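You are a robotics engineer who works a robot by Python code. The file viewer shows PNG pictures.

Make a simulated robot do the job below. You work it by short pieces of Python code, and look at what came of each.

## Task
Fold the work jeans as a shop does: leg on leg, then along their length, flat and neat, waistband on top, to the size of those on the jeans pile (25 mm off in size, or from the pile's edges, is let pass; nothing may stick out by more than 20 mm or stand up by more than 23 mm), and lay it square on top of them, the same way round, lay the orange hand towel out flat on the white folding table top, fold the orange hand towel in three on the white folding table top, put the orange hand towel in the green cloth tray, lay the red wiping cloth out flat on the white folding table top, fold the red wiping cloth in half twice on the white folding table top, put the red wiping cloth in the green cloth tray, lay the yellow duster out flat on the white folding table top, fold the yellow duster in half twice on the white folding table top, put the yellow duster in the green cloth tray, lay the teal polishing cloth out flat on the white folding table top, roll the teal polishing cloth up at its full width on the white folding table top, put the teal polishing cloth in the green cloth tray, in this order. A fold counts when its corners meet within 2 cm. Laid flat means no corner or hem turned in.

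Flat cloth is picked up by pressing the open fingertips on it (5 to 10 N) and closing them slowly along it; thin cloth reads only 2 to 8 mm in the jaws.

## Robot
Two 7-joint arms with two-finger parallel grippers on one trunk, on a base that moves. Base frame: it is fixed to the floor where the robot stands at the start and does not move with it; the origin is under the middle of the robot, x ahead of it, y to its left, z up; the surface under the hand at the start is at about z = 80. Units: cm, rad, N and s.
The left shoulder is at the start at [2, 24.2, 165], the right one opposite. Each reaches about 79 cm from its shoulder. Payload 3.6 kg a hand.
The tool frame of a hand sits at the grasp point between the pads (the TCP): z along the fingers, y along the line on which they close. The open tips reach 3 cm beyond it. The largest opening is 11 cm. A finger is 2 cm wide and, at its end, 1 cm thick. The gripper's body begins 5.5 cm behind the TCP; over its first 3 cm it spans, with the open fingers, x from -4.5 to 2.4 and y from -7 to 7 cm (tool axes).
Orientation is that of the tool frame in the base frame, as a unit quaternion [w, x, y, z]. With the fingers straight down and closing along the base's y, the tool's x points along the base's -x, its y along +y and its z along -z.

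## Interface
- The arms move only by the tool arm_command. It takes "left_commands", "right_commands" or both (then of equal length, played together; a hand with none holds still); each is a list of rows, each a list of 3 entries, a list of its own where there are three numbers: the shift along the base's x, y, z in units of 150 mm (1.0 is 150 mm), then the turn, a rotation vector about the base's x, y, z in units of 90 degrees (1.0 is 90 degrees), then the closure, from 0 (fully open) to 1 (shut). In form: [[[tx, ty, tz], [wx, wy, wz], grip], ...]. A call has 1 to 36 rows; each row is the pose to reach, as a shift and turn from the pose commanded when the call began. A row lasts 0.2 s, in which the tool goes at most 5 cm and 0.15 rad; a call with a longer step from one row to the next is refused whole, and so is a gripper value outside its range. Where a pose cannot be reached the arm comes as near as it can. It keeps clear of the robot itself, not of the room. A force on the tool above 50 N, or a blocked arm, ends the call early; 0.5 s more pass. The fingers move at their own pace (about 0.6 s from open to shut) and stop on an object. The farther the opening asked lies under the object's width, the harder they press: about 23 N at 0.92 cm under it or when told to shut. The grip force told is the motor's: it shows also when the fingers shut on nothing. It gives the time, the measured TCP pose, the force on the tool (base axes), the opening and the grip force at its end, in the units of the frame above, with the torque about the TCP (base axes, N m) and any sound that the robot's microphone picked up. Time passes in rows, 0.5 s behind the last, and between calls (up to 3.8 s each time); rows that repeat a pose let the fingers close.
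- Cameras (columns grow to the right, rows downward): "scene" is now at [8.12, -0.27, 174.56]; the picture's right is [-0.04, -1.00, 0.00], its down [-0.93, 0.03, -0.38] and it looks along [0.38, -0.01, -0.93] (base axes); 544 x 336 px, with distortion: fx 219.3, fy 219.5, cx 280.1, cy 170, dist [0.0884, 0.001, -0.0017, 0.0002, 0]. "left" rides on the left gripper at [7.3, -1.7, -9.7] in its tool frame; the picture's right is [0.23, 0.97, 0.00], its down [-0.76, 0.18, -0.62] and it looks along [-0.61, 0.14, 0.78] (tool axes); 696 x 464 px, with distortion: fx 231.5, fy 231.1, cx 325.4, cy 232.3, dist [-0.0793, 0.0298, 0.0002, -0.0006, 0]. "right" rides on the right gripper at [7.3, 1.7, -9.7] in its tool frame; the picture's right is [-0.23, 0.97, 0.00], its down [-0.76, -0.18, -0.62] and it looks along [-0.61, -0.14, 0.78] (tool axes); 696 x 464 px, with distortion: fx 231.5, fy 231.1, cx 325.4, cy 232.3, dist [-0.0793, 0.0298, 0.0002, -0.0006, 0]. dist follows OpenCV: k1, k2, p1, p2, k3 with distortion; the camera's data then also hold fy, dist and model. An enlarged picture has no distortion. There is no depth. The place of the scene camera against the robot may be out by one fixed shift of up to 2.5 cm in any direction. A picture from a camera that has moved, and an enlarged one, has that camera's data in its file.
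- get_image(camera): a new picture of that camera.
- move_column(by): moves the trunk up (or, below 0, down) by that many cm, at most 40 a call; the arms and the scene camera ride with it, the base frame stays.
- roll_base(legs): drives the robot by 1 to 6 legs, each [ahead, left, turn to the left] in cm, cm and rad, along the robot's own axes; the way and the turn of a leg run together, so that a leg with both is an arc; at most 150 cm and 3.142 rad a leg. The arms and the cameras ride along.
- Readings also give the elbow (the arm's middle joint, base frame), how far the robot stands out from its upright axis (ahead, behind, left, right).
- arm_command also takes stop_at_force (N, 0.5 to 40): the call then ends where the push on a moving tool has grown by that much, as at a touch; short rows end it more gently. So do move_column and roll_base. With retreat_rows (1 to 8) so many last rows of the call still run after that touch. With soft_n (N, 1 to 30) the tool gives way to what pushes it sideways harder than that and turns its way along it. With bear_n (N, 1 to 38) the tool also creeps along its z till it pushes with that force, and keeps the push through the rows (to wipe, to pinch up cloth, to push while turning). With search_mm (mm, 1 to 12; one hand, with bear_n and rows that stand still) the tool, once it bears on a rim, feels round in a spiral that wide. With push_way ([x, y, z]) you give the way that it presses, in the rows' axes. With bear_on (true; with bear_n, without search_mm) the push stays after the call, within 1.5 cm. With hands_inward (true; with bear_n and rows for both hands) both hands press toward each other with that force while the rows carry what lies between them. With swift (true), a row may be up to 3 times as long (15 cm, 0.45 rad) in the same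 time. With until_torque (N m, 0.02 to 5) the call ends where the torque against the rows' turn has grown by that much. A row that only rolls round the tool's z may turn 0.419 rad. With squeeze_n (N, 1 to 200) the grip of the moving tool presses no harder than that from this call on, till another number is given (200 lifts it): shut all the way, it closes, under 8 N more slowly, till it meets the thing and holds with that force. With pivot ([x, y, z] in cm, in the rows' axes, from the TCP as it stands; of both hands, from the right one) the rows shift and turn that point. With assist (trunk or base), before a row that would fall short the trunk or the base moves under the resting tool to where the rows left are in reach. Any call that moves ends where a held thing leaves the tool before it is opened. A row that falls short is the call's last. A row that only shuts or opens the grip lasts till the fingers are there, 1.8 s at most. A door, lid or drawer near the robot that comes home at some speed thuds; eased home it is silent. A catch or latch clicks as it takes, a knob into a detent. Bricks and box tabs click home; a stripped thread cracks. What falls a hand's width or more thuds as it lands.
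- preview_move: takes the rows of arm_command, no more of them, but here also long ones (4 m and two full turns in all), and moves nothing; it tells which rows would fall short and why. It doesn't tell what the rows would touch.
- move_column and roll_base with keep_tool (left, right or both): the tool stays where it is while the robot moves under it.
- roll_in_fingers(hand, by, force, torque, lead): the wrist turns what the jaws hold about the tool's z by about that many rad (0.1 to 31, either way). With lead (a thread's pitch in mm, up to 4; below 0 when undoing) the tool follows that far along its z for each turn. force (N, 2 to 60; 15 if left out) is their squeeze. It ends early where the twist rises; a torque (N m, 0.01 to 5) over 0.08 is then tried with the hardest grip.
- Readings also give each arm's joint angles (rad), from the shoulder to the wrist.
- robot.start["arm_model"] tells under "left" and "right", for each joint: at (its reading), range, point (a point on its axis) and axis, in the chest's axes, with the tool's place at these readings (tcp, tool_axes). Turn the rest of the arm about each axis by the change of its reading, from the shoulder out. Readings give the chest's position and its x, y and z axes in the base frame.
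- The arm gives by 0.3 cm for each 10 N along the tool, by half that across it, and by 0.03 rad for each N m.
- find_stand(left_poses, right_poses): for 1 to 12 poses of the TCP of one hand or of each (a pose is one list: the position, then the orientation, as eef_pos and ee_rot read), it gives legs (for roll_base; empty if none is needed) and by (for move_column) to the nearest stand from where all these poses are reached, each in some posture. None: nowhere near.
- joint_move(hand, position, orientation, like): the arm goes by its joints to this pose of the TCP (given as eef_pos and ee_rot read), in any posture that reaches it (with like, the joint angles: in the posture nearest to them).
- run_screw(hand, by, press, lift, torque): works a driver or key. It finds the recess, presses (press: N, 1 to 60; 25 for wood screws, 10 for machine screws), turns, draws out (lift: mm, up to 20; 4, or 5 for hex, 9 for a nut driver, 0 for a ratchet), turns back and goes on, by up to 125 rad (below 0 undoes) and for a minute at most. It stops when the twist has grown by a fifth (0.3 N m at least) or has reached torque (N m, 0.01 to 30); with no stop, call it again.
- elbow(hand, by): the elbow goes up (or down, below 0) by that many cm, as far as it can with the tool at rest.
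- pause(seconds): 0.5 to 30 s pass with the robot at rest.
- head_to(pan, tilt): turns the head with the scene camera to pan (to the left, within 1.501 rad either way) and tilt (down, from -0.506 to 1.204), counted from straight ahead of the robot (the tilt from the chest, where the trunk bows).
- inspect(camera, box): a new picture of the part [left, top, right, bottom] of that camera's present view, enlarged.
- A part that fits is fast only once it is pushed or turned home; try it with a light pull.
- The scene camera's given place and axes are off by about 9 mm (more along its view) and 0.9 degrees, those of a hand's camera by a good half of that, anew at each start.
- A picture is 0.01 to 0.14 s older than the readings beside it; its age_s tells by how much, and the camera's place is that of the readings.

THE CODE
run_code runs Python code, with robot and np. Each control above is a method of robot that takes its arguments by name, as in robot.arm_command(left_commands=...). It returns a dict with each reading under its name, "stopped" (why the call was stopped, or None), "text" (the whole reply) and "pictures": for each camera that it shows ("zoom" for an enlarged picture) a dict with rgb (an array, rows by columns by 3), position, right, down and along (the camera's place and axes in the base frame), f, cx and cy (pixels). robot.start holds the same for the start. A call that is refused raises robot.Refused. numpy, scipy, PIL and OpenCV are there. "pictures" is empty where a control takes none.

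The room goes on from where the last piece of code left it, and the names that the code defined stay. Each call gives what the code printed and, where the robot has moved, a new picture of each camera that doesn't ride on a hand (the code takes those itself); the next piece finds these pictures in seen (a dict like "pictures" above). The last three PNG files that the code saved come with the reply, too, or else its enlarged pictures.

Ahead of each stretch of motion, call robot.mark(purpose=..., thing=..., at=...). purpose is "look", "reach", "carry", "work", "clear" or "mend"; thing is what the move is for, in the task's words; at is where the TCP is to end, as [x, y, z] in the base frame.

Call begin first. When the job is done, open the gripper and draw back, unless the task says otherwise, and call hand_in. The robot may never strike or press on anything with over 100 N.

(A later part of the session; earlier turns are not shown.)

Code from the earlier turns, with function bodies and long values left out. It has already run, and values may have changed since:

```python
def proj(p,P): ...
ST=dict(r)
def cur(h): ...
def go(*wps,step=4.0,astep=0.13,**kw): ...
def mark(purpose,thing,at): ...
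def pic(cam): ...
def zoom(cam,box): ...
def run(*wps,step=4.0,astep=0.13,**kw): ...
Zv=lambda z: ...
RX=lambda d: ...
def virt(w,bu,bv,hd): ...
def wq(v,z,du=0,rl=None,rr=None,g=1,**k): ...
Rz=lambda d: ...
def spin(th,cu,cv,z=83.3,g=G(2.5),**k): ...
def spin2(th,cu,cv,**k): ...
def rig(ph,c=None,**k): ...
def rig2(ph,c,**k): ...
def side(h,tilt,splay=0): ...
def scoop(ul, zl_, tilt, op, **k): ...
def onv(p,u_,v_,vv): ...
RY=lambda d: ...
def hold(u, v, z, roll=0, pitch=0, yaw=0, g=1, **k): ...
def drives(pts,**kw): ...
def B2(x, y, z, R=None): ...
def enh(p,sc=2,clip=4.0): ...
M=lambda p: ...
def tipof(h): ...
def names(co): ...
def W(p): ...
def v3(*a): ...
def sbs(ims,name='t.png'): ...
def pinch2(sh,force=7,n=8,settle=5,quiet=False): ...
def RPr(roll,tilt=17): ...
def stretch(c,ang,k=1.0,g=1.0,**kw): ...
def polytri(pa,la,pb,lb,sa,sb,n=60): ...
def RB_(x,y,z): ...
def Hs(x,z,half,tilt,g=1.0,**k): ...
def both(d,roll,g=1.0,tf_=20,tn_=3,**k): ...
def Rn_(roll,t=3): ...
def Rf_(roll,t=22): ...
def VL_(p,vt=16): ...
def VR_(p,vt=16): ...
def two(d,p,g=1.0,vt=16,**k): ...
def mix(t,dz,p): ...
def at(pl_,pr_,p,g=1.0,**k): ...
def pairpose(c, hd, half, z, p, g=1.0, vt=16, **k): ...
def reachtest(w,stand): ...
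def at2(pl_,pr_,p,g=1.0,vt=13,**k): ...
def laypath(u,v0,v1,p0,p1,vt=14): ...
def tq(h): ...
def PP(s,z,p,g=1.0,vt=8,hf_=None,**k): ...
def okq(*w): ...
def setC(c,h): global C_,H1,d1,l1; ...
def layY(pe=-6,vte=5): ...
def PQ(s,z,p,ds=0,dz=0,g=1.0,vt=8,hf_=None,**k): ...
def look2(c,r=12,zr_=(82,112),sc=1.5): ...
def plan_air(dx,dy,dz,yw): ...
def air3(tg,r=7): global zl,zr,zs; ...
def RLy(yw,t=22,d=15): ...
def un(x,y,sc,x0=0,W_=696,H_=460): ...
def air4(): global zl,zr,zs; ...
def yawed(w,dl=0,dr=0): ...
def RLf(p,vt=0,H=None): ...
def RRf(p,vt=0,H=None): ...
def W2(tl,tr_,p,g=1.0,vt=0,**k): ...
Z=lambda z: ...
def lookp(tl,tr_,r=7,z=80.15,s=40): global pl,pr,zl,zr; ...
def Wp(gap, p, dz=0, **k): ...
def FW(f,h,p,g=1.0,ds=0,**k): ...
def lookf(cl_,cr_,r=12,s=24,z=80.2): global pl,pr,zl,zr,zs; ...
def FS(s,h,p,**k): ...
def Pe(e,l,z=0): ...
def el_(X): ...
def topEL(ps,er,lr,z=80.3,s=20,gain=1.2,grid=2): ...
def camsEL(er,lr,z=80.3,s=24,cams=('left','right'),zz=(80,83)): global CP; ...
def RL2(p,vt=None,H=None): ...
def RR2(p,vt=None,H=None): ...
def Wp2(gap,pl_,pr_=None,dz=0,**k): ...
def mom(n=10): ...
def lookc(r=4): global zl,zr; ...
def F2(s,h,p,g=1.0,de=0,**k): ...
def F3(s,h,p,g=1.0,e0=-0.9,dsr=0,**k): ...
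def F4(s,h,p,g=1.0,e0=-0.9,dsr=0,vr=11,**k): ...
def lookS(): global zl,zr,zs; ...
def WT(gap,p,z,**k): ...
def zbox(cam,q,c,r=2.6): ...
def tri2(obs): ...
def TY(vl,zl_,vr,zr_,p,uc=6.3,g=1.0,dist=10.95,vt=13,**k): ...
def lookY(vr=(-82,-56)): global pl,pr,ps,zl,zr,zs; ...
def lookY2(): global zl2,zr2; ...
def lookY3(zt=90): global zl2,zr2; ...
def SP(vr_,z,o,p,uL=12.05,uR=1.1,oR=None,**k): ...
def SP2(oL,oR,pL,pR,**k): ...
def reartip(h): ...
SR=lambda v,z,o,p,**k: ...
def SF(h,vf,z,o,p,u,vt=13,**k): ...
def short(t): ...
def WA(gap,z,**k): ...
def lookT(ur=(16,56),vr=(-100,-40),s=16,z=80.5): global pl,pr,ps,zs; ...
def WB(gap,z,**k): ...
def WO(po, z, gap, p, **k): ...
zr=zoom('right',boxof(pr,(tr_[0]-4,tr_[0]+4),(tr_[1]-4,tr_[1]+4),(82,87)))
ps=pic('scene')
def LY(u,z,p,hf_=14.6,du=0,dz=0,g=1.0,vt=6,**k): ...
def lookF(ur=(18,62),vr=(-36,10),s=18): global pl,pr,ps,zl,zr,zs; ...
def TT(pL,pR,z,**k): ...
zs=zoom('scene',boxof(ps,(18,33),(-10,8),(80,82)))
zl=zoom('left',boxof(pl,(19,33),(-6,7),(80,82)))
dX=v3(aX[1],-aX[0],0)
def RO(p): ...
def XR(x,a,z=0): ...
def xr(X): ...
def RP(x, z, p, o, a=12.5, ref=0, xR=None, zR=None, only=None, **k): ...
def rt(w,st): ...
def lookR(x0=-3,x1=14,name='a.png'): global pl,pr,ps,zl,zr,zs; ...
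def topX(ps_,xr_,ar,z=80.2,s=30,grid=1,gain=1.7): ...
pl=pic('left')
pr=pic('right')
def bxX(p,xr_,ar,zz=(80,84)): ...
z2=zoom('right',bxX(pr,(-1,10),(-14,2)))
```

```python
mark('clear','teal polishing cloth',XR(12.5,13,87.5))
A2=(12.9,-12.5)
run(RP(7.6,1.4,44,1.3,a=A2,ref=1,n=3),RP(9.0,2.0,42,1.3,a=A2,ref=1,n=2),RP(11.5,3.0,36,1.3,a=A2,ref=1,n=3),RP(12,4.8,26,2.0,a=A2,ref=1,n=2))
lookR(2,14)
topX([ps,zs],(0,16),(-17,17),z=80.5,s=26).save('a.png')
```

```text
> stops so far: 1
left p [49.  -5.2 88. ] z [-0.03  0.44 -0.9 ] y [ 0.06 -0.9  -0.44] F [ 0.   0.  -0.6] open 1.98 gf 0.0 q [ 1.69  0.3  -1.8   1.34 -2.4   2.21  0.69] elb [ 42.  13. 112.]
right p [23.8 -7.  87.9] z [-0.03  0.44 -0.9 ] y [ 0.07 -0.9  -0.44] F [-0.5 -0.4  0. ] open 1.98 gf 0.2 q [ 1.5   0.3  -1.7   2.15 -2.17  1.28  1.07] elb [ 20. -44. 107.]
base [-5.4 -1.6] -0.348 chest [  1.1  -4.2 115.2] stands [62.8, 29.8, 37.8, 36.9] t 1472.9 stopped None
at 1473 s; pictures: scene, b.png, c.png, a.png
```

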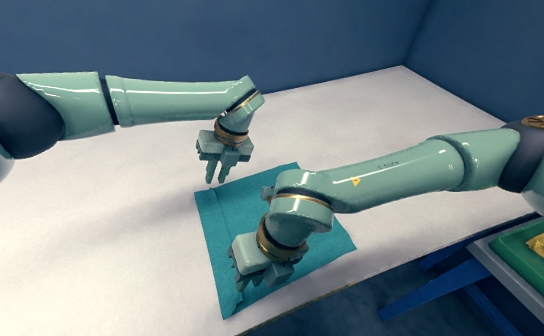

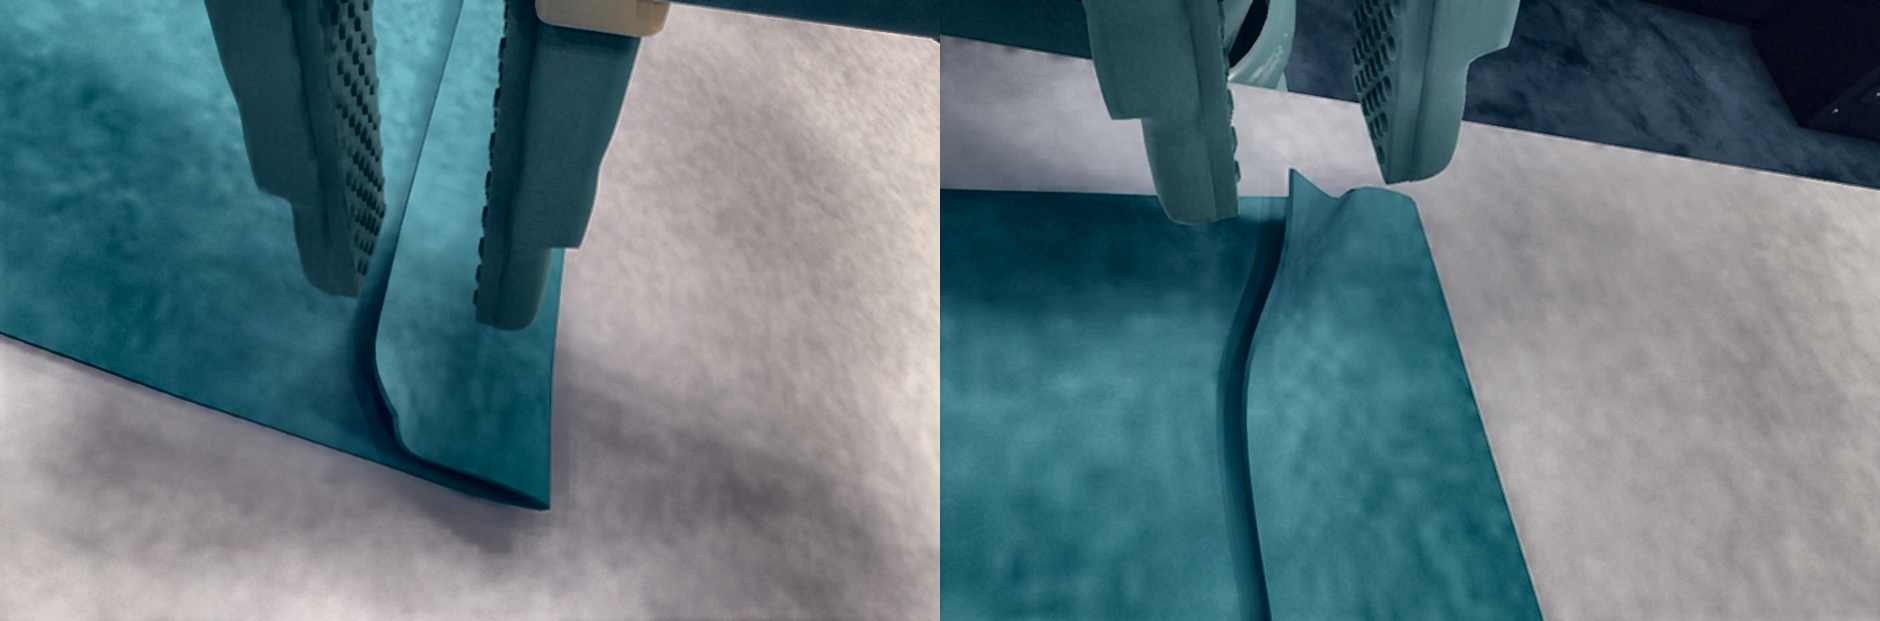

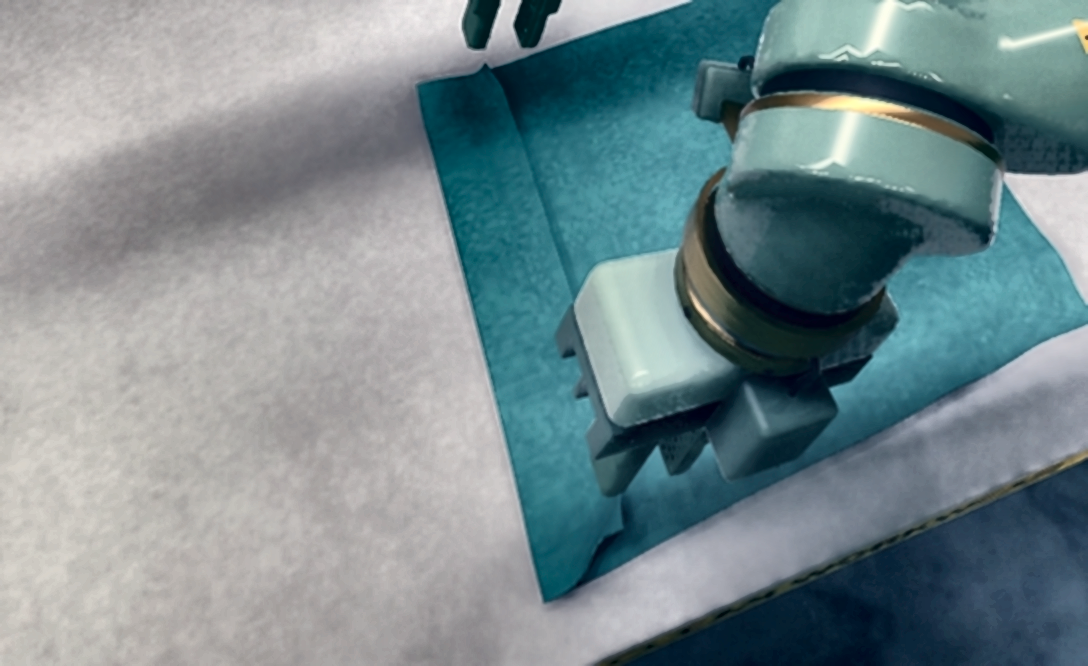

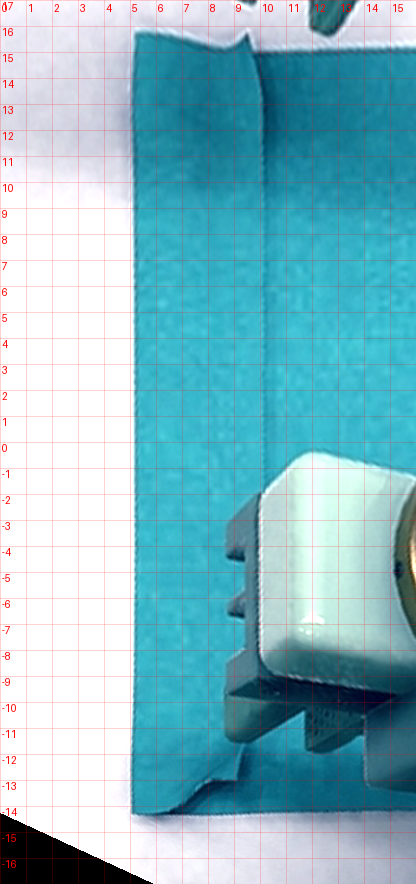

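```python
sbs([topX([pl,zl],(3,14),(7,17),z=80.4,s=60),topX([pr,zr],(3,14),(-17,-7),z=80.4,s=60)],'b.png')
z3=zoom('left',bxX(pl,(4,11),(13.5,16),(80,82))); z4=zoom('right',bxX(pr,(4,11),(-15.5,-12),(80,82)))
sbs([enh(z3,1.35,3).rotate(180),enh(z4,1.35,3).rotate(180)],'c.png')
print(xr(pl['position']),xr(pr['position']),xr(ps['position']))
```

```text
[15.38 20.23 17.11] [18.56 -4.48 16.48] [ 11.3  -24.35  48.19]
at 1473 s; pictures: b.png, c.png
```

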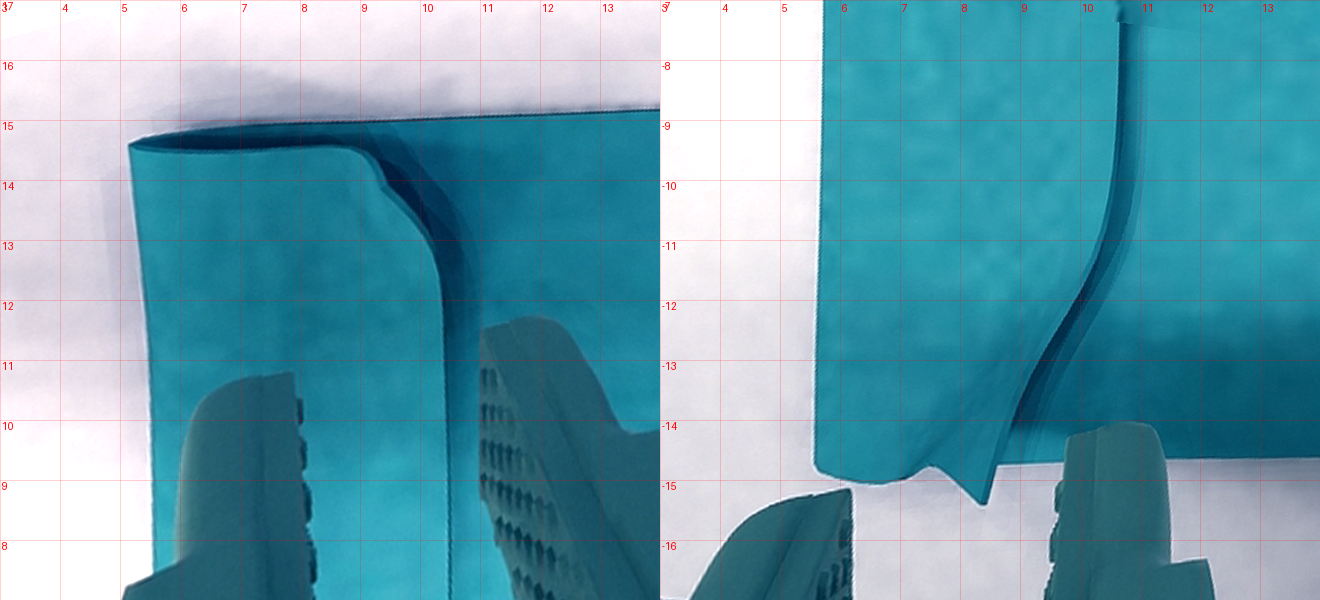

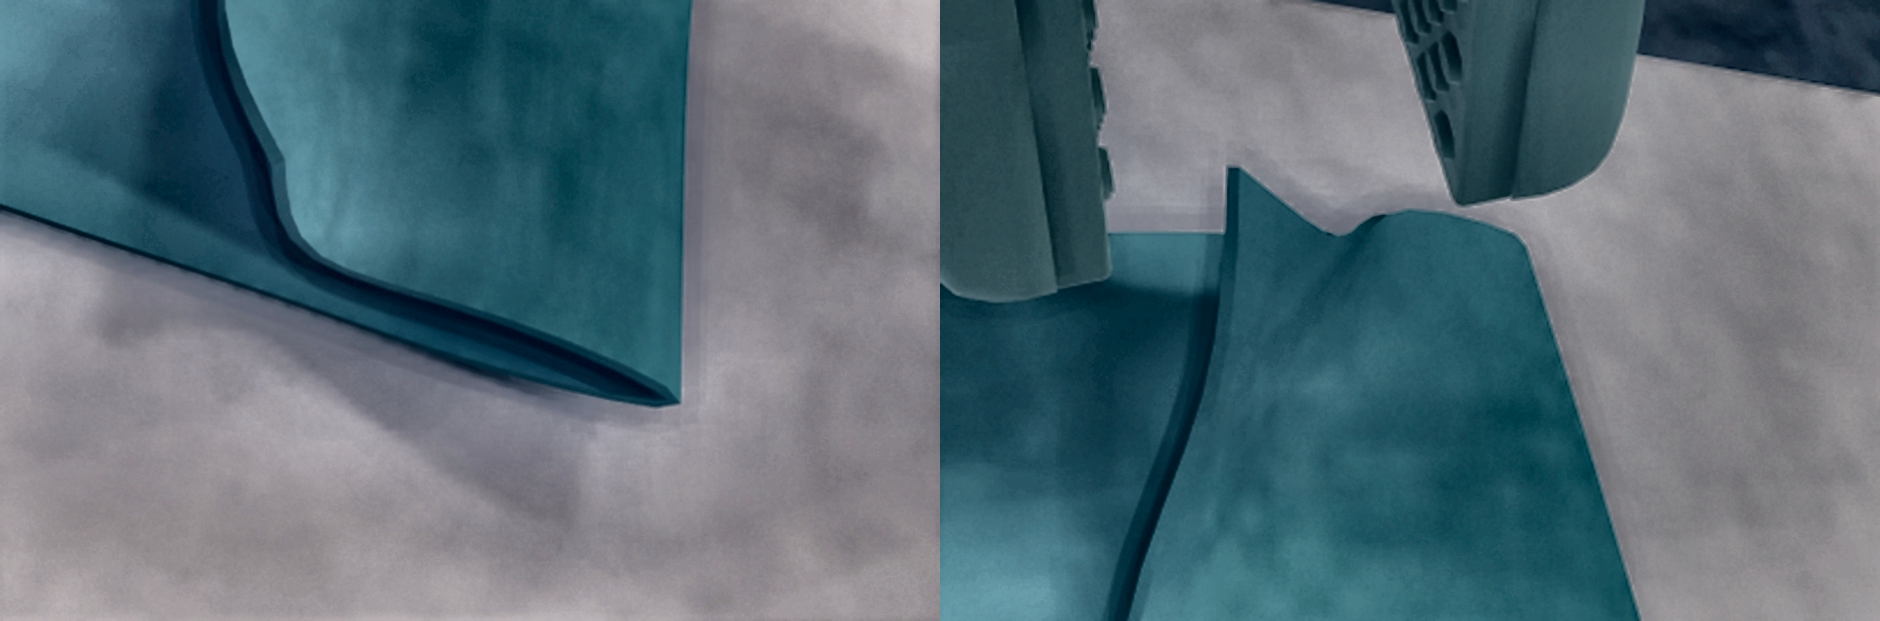

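```python
A3=(11.5,-10.4)
mark('work','teal polishing cloth',XR(9.4,11.5,83.3))
run(RP(11.6,2.2,10,1.4,a=A3,ref=1,n=3),RP(11.55,0.65,5.5,1.4,a=A3,ref=1,n=2))
lookR(3,14)
sbs([topX([pl,zl],(3,14),(7,17),z=80.4,s=60),topX([pr,zr],(3,14),(-17,-7),z=80.4,s=60)],'c.png')
print(xr(tipof('left')),xr(tipof('right')))
```

```text
> stops so far: 1
left p [47.6 -4.  83.5] z [-0.   0.1 -1. ] y [ 0.07 -0.99 -0.1 ] F [ 1.3 -0.1  0.4] open 1.37 gf 0.1 q [ 1.44  0.56 -1.53  1.64 -2.46  1.89  0.9 ] elb [ 41.  22. 106.]
right p [25.6 -5.7 83.7] z [-0.01  0.09 -1.  ] y [ 0.07 -0.99 -0.09] F [-0.2  0.2 -0.1] open 1.37 gf 0.1 q [ 1.63 -0.01 -1.87  1.92 -2.22  1.48  1.13] elb [ 24. -35. 110.]
base [-5.4 -1.6] -0.346 chest [  1.   -4.1 115.2] stands [59.3, 29.8, 44.9, 30.1] t 1474.7 stopped None
[10.82 11.55  0.53] [ 10.9  -10.53   0.73]
at 1475 s; pictures: scene, b.png, c.png
```

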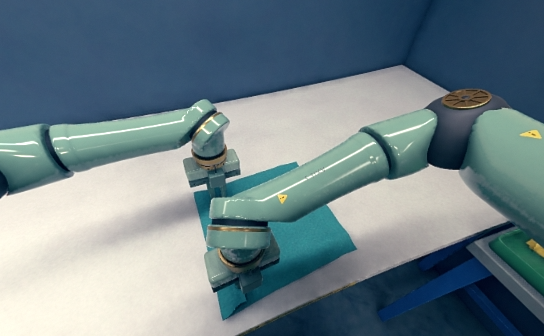

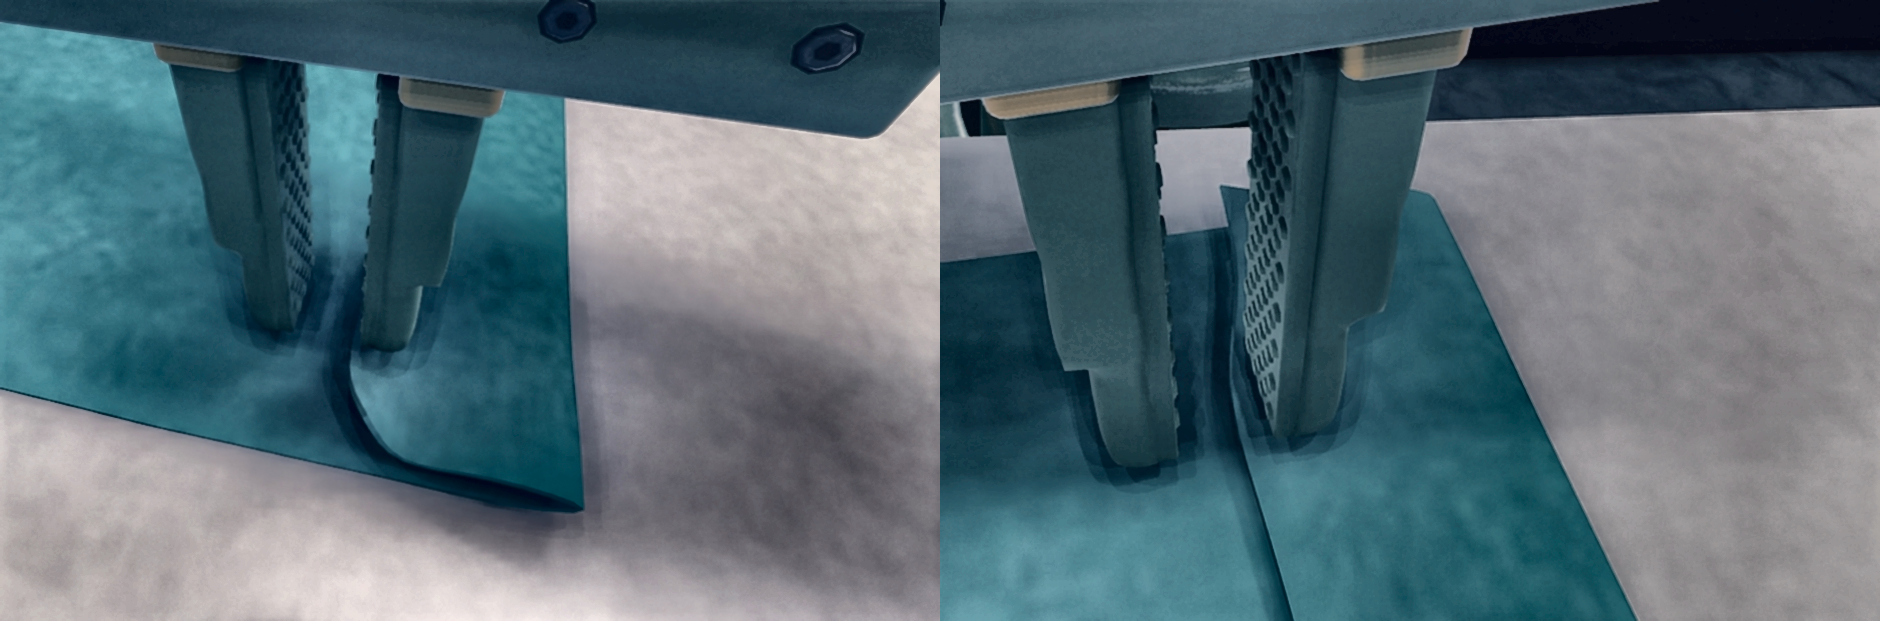

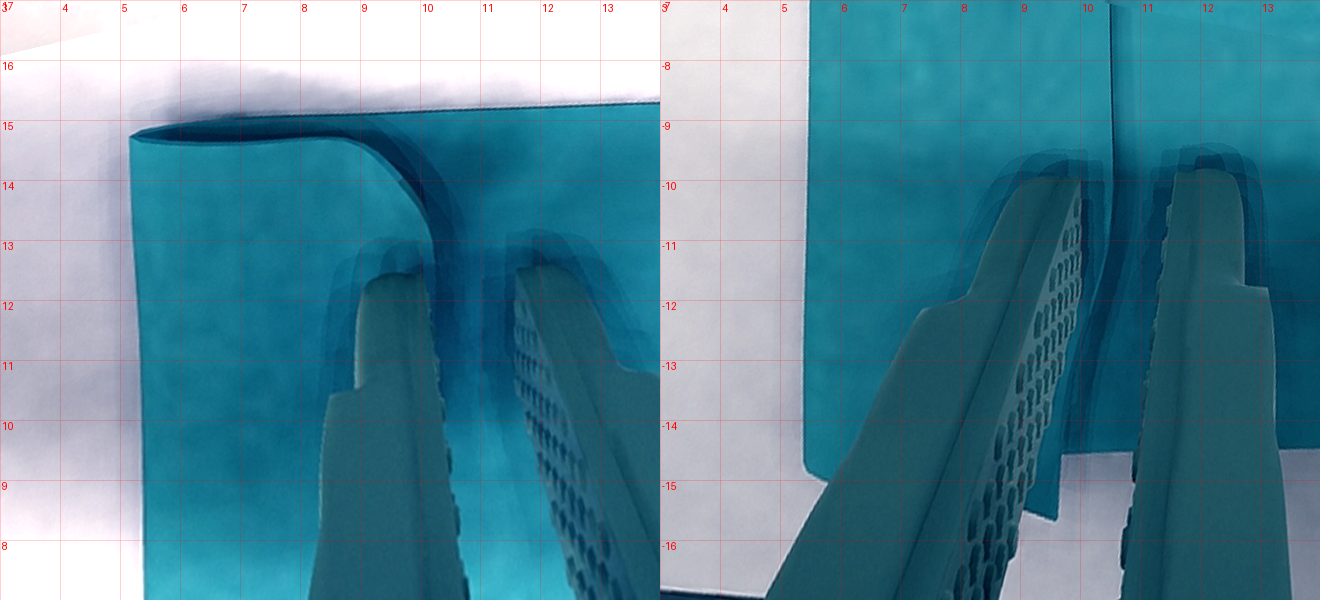

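```python
r=go(RP(11.55,0.6,5.5,1.4,a=A3,ref=1,n=4),RP(11.55,0.5,3.4,3.1,a=A3,ref=1,n=4),RP(11.55,0.48,2.4,4.85,a=A3,ref=1,n=4),bear_n=4,push_way=[0,0,-1])
lookR(1,13)
sbs([topX([pl,zl],(1,13),(7,17),z=80.4,s=55),topX([pr,zr],(1,13),(-17,-7),z=80.4,s=55)],'a.png')
print(xr(tipof('left')),xr(tipof('right')))
```

```text
> stops so far: 1
left p [47.5 -2.2 83.2] z [-0.    0.04 -1.  ] y [ 0.07 -1.   -0.04] F [0.2 1.  4. ] open 4.85 gf 0.0 q [ 1.4   0.65 -1.49  1.71 -2.44  1.83  0.91] elb [ 40.  25. 106.]
right p [25.7 -3.8 83.3] z [-0.01  0.04 -1.  ] y [ 0.07 -1.   -0.04] F [ 0.6 -1.2  2.6] open 4.85 gf 0.0 q [ 1.63 -0.1  -1.88  1.85 -2.22  1.52  1.13] elb [ 25. -32. 110.]
base [-5.4 -1.6] -0.346 chest [  1.   -4.2 115.2] stands [58.3, 29.8, 47.4, 30.1] t 1477.6 stopped None
[ 9.25 11.54  0.23] [  9.14 -10.32   0.32]
at 1478 s; pictures: scene, b.png, c.png, a.png
```

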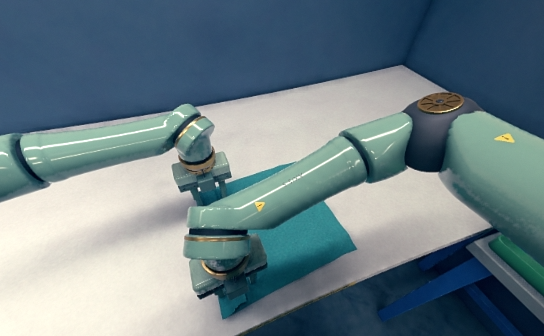

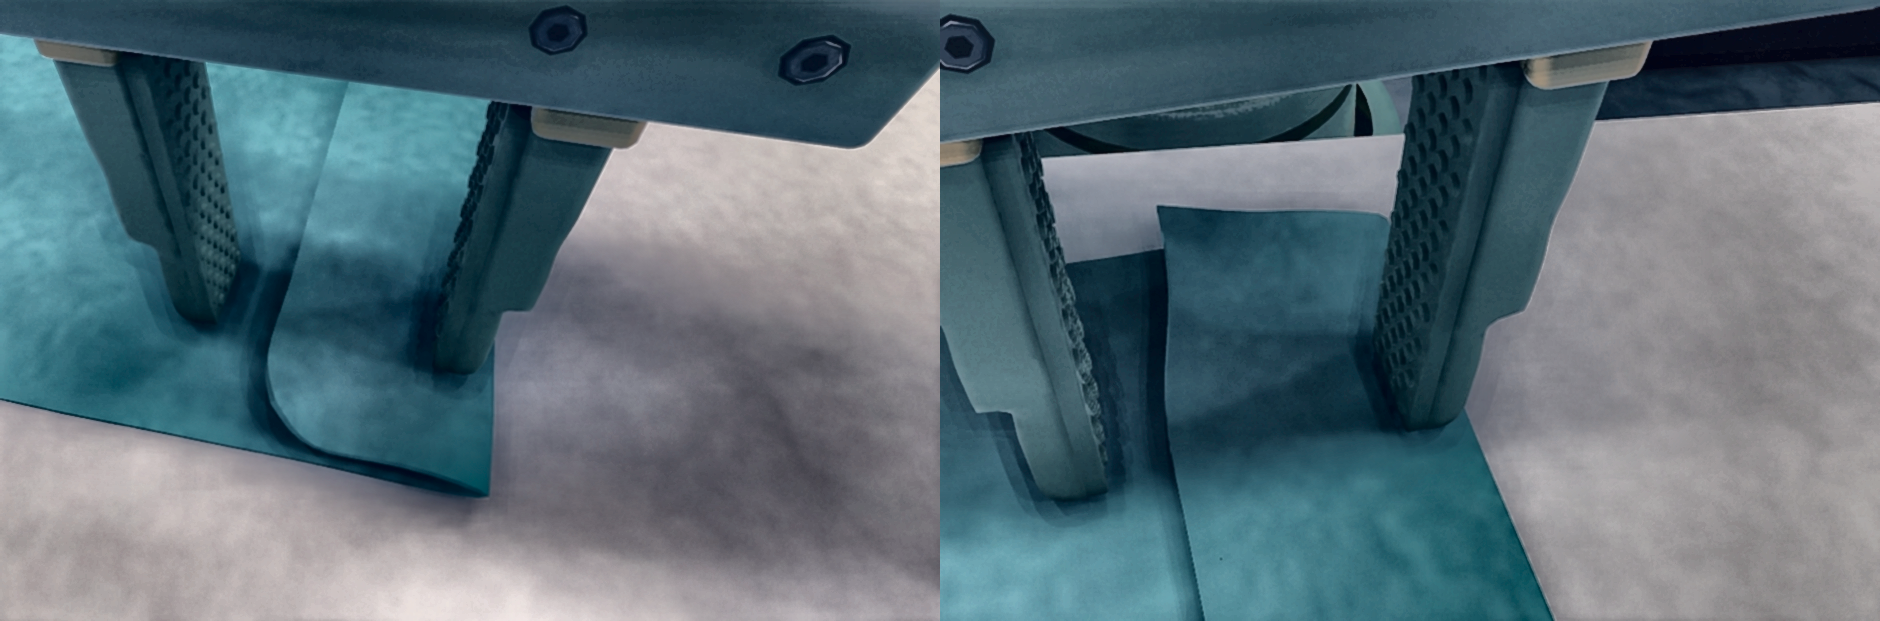

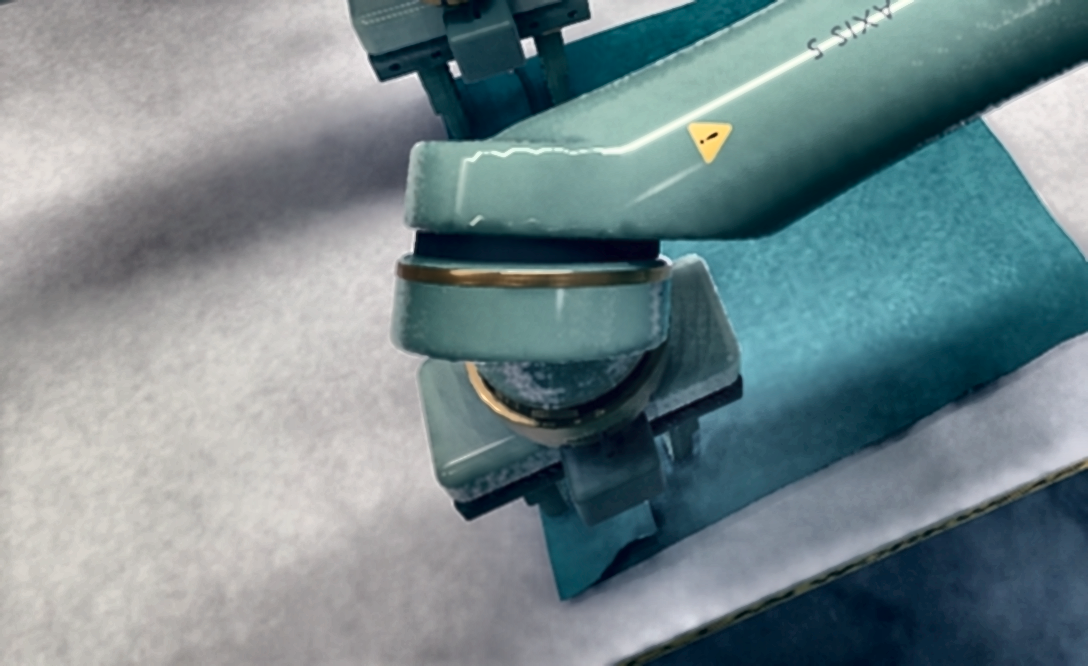

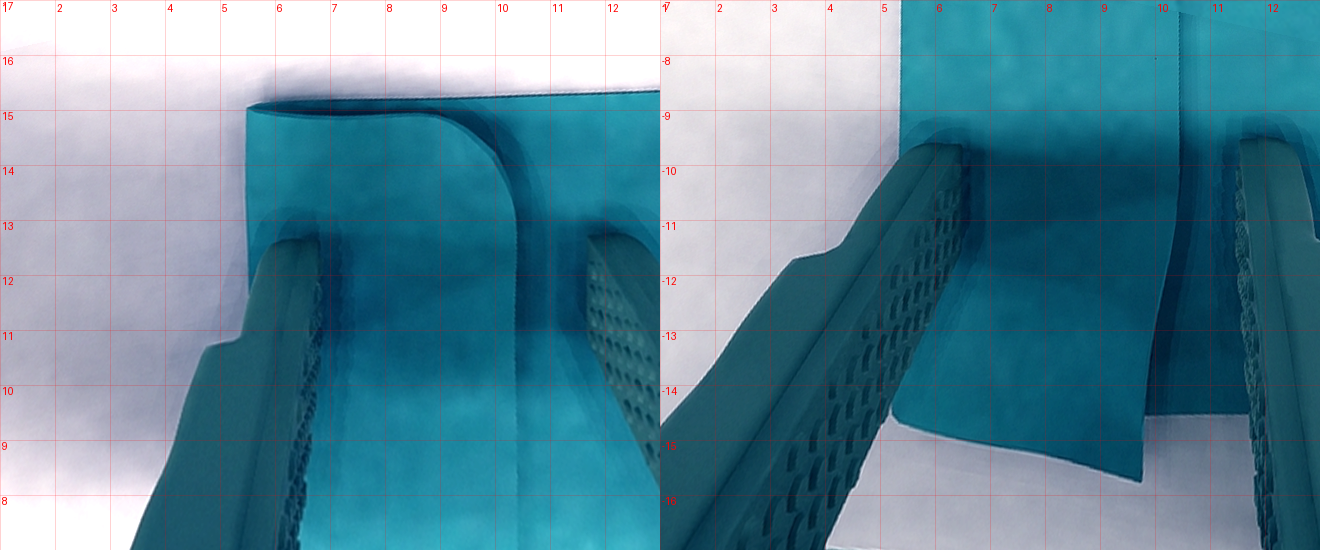

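```python
mark('mend','teal polishing cloth',XR(10.8,11.5,83.3))
run(RP(11.55,0.75,4,4.6,a=A3,ref=1,n=1),RP(11.5,0.7,3.2,1.4,a=A3,ref=1,n=4),RP(11.5,0.5,3.0,1.4,a=A3,ref=1,n=1))
import re
def tqs(r):
    return [l for l in r['text'].split('\n') if 'orque' in l]
r0=ST.copy() if isinstance(ST,dict) else None
print(tq('left'),tq('right'))
r=go(RP(11.5,0.5,3.0,1.4,a=A3,ref=1,n=6),bear_n=10,push_way=[0,0,-1])
print(tq('left'),tq('right'))
def pit(h):
    z=cur(h)[1].apply([0,0,1]); return round(np.degrees(np.arcsin(-z@dX)),2)
print(xr(tipof('left')),xr(tipof('right')),pit('left'),pit('right'))
print(r['text'][:1500])
```

```text
> stops so far: 1
left p [47.4 -3.8 83.3] z [-0.01  0.06 -1.  ] y [ 0.08 -1.   -0.06] F [-0.  -0.1  0.3] open 1.35 gf 0.2 q [ 1.42  0.59 -1.51  1.66 -2.44  1.86  0.92] elb [ 41.  23. 106.]
right p [25.8 -5.4 83.5] z [ 0.    0.05 -1.  ] y [ 0.08 -1.   -0.05] F [-0.5  0.6 -0.7] open 1.44 gf 0.1 q [ 1.64 -0.04 -1.89  1.9  -2.23  1.5   1.13] elb [ 25. -34. 110.]
base [-5.4 -1.6] -0.346 chest [  1.   -4.1 115.2] stands [59.0, 29.8, 45.8, 29.9] t 1479.3 stopped None
[-0.01291073 -0.00577174  0.02      ] [-0.01154349  0.02582146  0.01      ]
  > stops so far: 1
left p [47.6 -3.8 83.2] z [-0.    0.05 -1.  ] y [ 0.07 -1.   -0.05] F [-2.  -0.5  7.6] open 1.34 gf 0.1 q [ 1.41  0.59 -1.5   1.66 -2.45  1.84  0.91] elb [ 40.  23. 106.]
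right p [25.6 -5.4 83.3] z [-0.    0.05 -1.  ] y [ 0.07 -1.   -0.05] F [0.8 1.6 9.3] open 1.42 gf 0.1 q [ 1.63 -0.05 -1.89  1.89 -2.23  1.5   1.13] elb [ 25. -34. 110.]
base [-5.4 -1.6] -0.348 chest [  0.9  -4.1 115.2] stands [59.1, 29.8, 45.8, 29.9] t 1480.8 stopped None
[-0.03873219 -0.01731523  0.01      ] [-0.05604743  0.02141696 -0.01      ]
[10.8  11.57  0.21] [ 10.8  -10.51   0.27] 2.83 2.9
time_s: 1480.8
left_eef_pos: [45.87, 13.44, 83.21]
left_ee_rot: [-0.024, 0.976, 0.216, -0.006]
left_contact_force: [-1.7, -1.2, 7.6]
left_moment: [-0.03, -0.03, 0.01]
left_opening: 1.34
left_grip_force: 0.1
left_joint angles: [1.414, 0.593, -1.504, 1.658, -2.447, 1.841, 0.909]
left_elbow: [29.58, 35.97, 105.89]
right_eef_pos: [25.87, 4.06, 83.27]
right_ee_rot: [-0.025, 0.976, 0.217, -0.004]
right_contact_force: [0.2, 1.8, 9.3]
right_moment: [-0.06, 0.0, -0.01]
right_opening: 1.42
right_grip_force: 0.1
right_joint angles: [1.632, -0.047, -1.892, 1.894, -2.231, 1.501, 1.131]
right_elbow: [35.09, -23.1, 110.09]
left joints allow a turn about the tool's z of: [4.189, -2.269]
right joints allow a turn about the tool's z of: [2.269, -4.363]
trunk travel left (down, up): [-26.5, 49.8]
robot x, y, heading: [-4.46, -3.45, 0.017]
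stands out: [59.1, 29.8, 45.8, 29.9]
chest position: [2.32, -3.52, 115.19]
chest axes: [[0.9835, 0.0145, -0.1805], [-0.0148, 0.9999, 0.0], [0.1805, 0.0027, 0.9836]]
head pan, tilt: [-0.002, 0.85]
stops so far: 1
at 1481 s; pictures: scene
```

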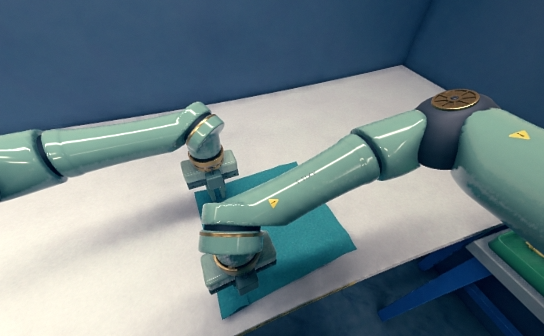

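```python
def RQ(x,p,o,**k): return RP(x,0.17,p,o,a=(11.57,-10.5),ref=1,zR=0.23,**k)
r=go(RQ(11.48,2.4,1.4,n=2),RQ(11.48,1.4,3.1,n=4),RQ(11.48,0.9,4.85,n=4),bear_n=10,push_way=[0,0,-1])
print(tq('left'),tq('right'))
lookR(1,13)
sbs([topX([pl,zl],(1,13),(7,17),z=80.4,s=55),topX([pr,zr],(1,13),(-17,-7),z=80.4,s=55)],'a.png')
print(xr(tipof('left')),xr(tipof('right')),pit('left'),pit('right'))
```

```text
> stops so far: 1
left p [47.4 -2.1 83.2] z [ 0.01  0.02 -1.  ] y [ 0.07 -1.   -0.02] F [-0.1 -3.   9.3] open 4.78 gf 0.1 q [ 1.39  0.67 -1.48  1.73 -2.45  1.8   0.92] elb [ 40.  25. 106.]
right p [25.6 -3.6 83.1] z [-0.01  0.02 -1.  ] y [ 0.07 -1.   -0.02] F [ 0.2 -3.4 12.6] open 4.81 gf 0.0 q [ 1.63 -0.13 -1.89  1.83 -2.22  1.54  1.14] elb [ 25. -32. 110.]
base [-5.4 -1.6] -0.348 chest [  0.9  -4.2 115.2] stands [58.1, 29.8, 47.8, 30.2] t 1483.2 stopped None
[-0.01648022 -0.01511298  0.01      ] [-0.15576378 -0.01541576  0.        ]
[ 9.18 11.5   0.15] [  9.02 -10.42   0.1 ] 0.93 1.02
at 1483 s; pictures: scene, b.png, c.png, a.png
```

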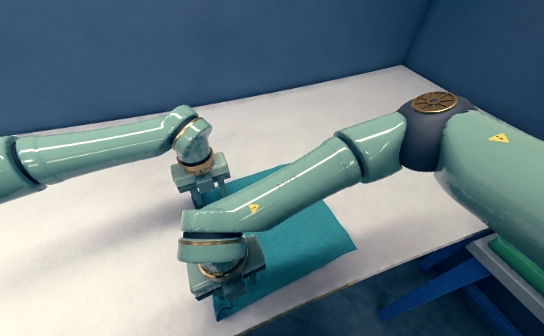

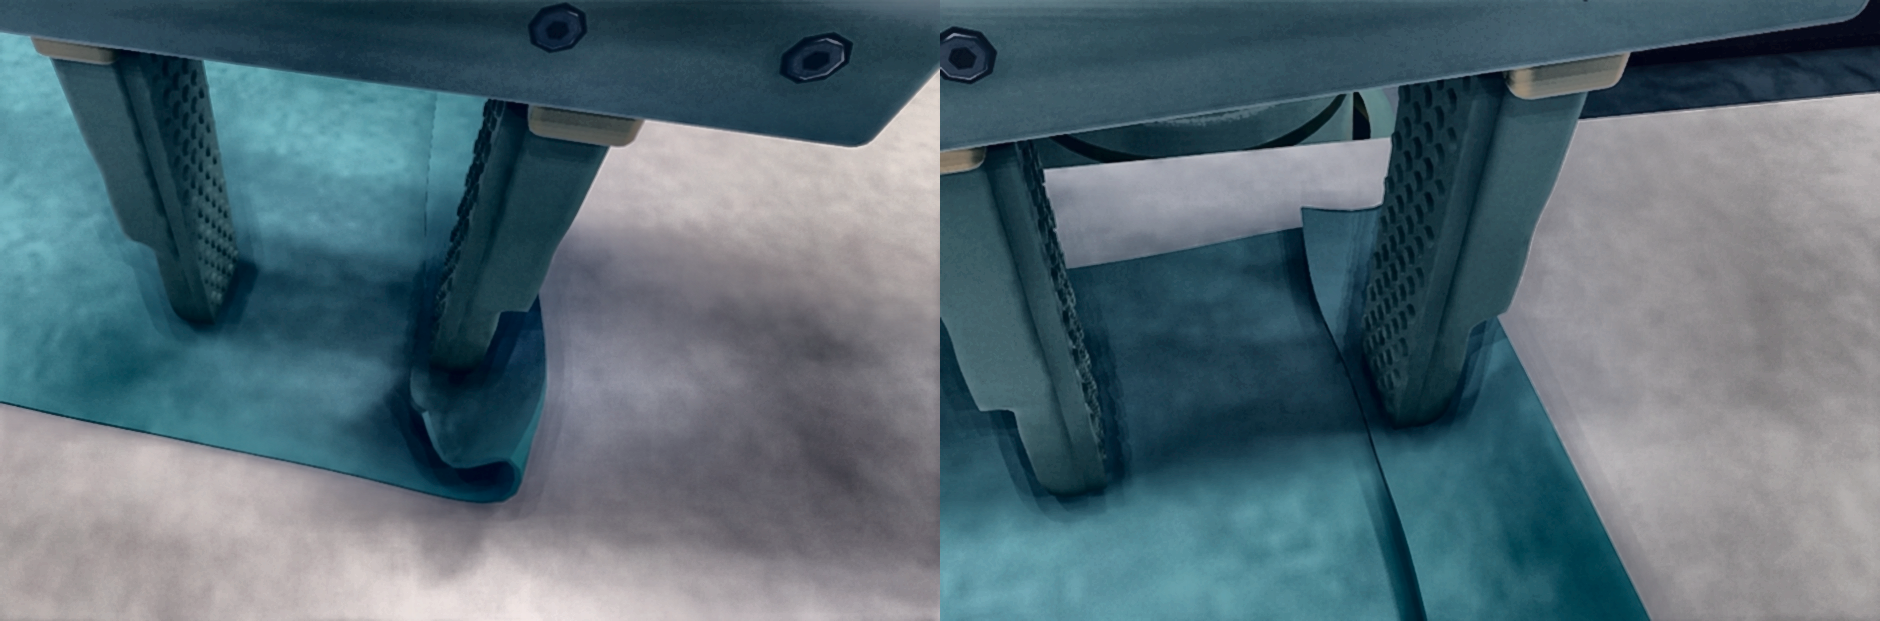

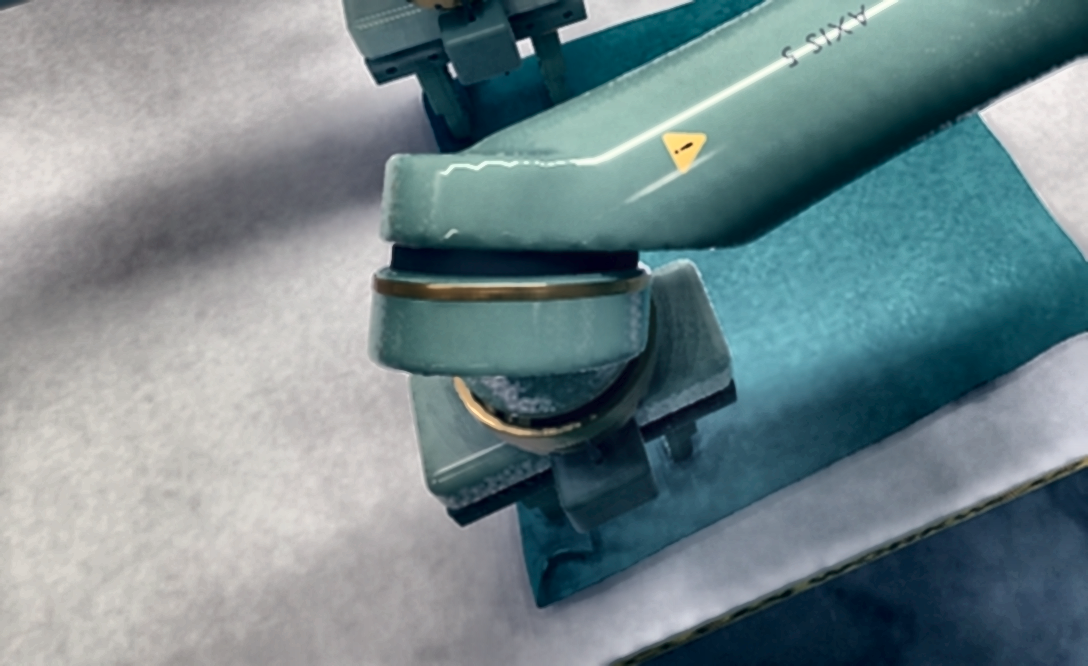

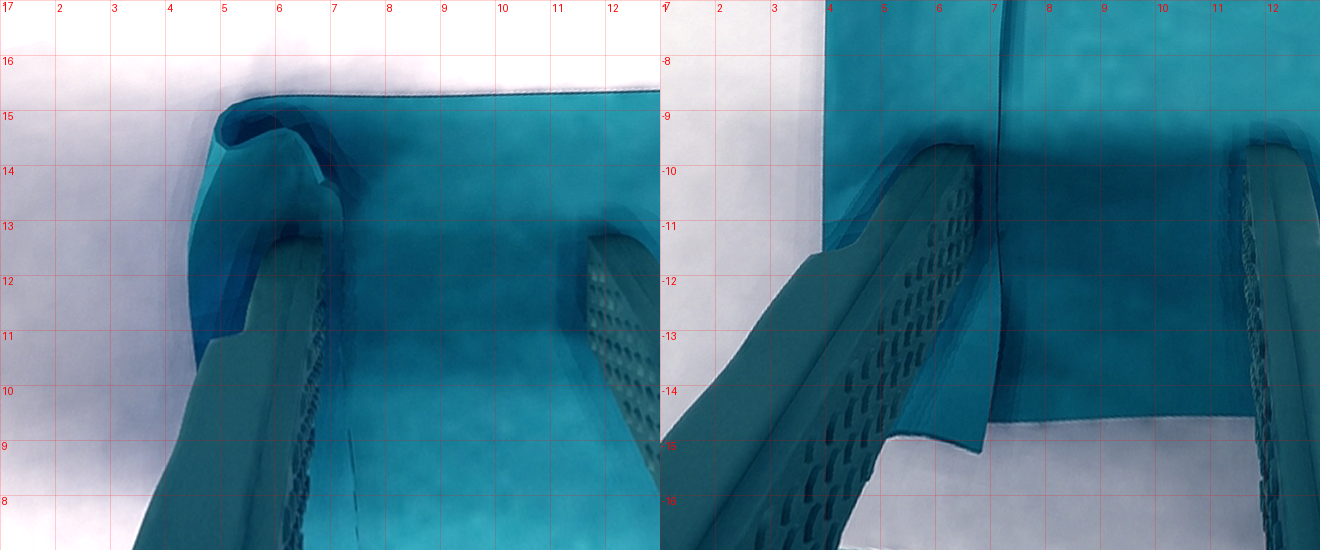

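```python
mark('reach','teal polishing cloth',XR(5,12,83.7))
AL=(12.0,-10.5)
run(RP(11.4,1.5,1,4.8,a=AL,ref=1,only='left',n=2),RP(10.2,2.8,1,4.2,a=AL,ref=1,only='left',n=1),RP(7.4,2.8,1,3.7,a=AL,ref=1,only='left',n=2),RP(6.8,1.6,0,3.7,a=AL,ref=1,only='left',n=2))
lookR(1,11)
sbs([topX([pl,zl],(1,13),(7,17),z=80.4,s=55),topX([pr,zr],(1,13),(-17,-7),z=80.4,s=55)],'a.png')
```

```text
> stops so far: 1
left p [47.9  2.4 84.1] z [-0.  0. -1.] y [ 0.08 -1.   -0.  ] F [ 0.2 -0.7  0.9] open 3.66 gf 0.0 q [ 1.39  0.81 -1.46  1.82 -2.41  1.79  0.88] elb [ 39.  29. 107.]
right p [25.6 -3.5 83.1] z [-0.01  0.02 -1.  ] y [ 0.07 -1.   -0.02] F [-1.7 -2.5 11. ] open 4.81 gf 0.1 q [ 1.63 -0.13 -1.89  1.83 -2.22  1.54  1.14] elb [ 25. -32. 110.]
base [-5.4 -1.6] -0.346 chest [  1.   -4.3 115.1] stands [56.9, 29.8, 51.5, 30.2] t 1485.0 stopped None
at 1485 s; pictures: scene, b.png, c.png, a.png
```

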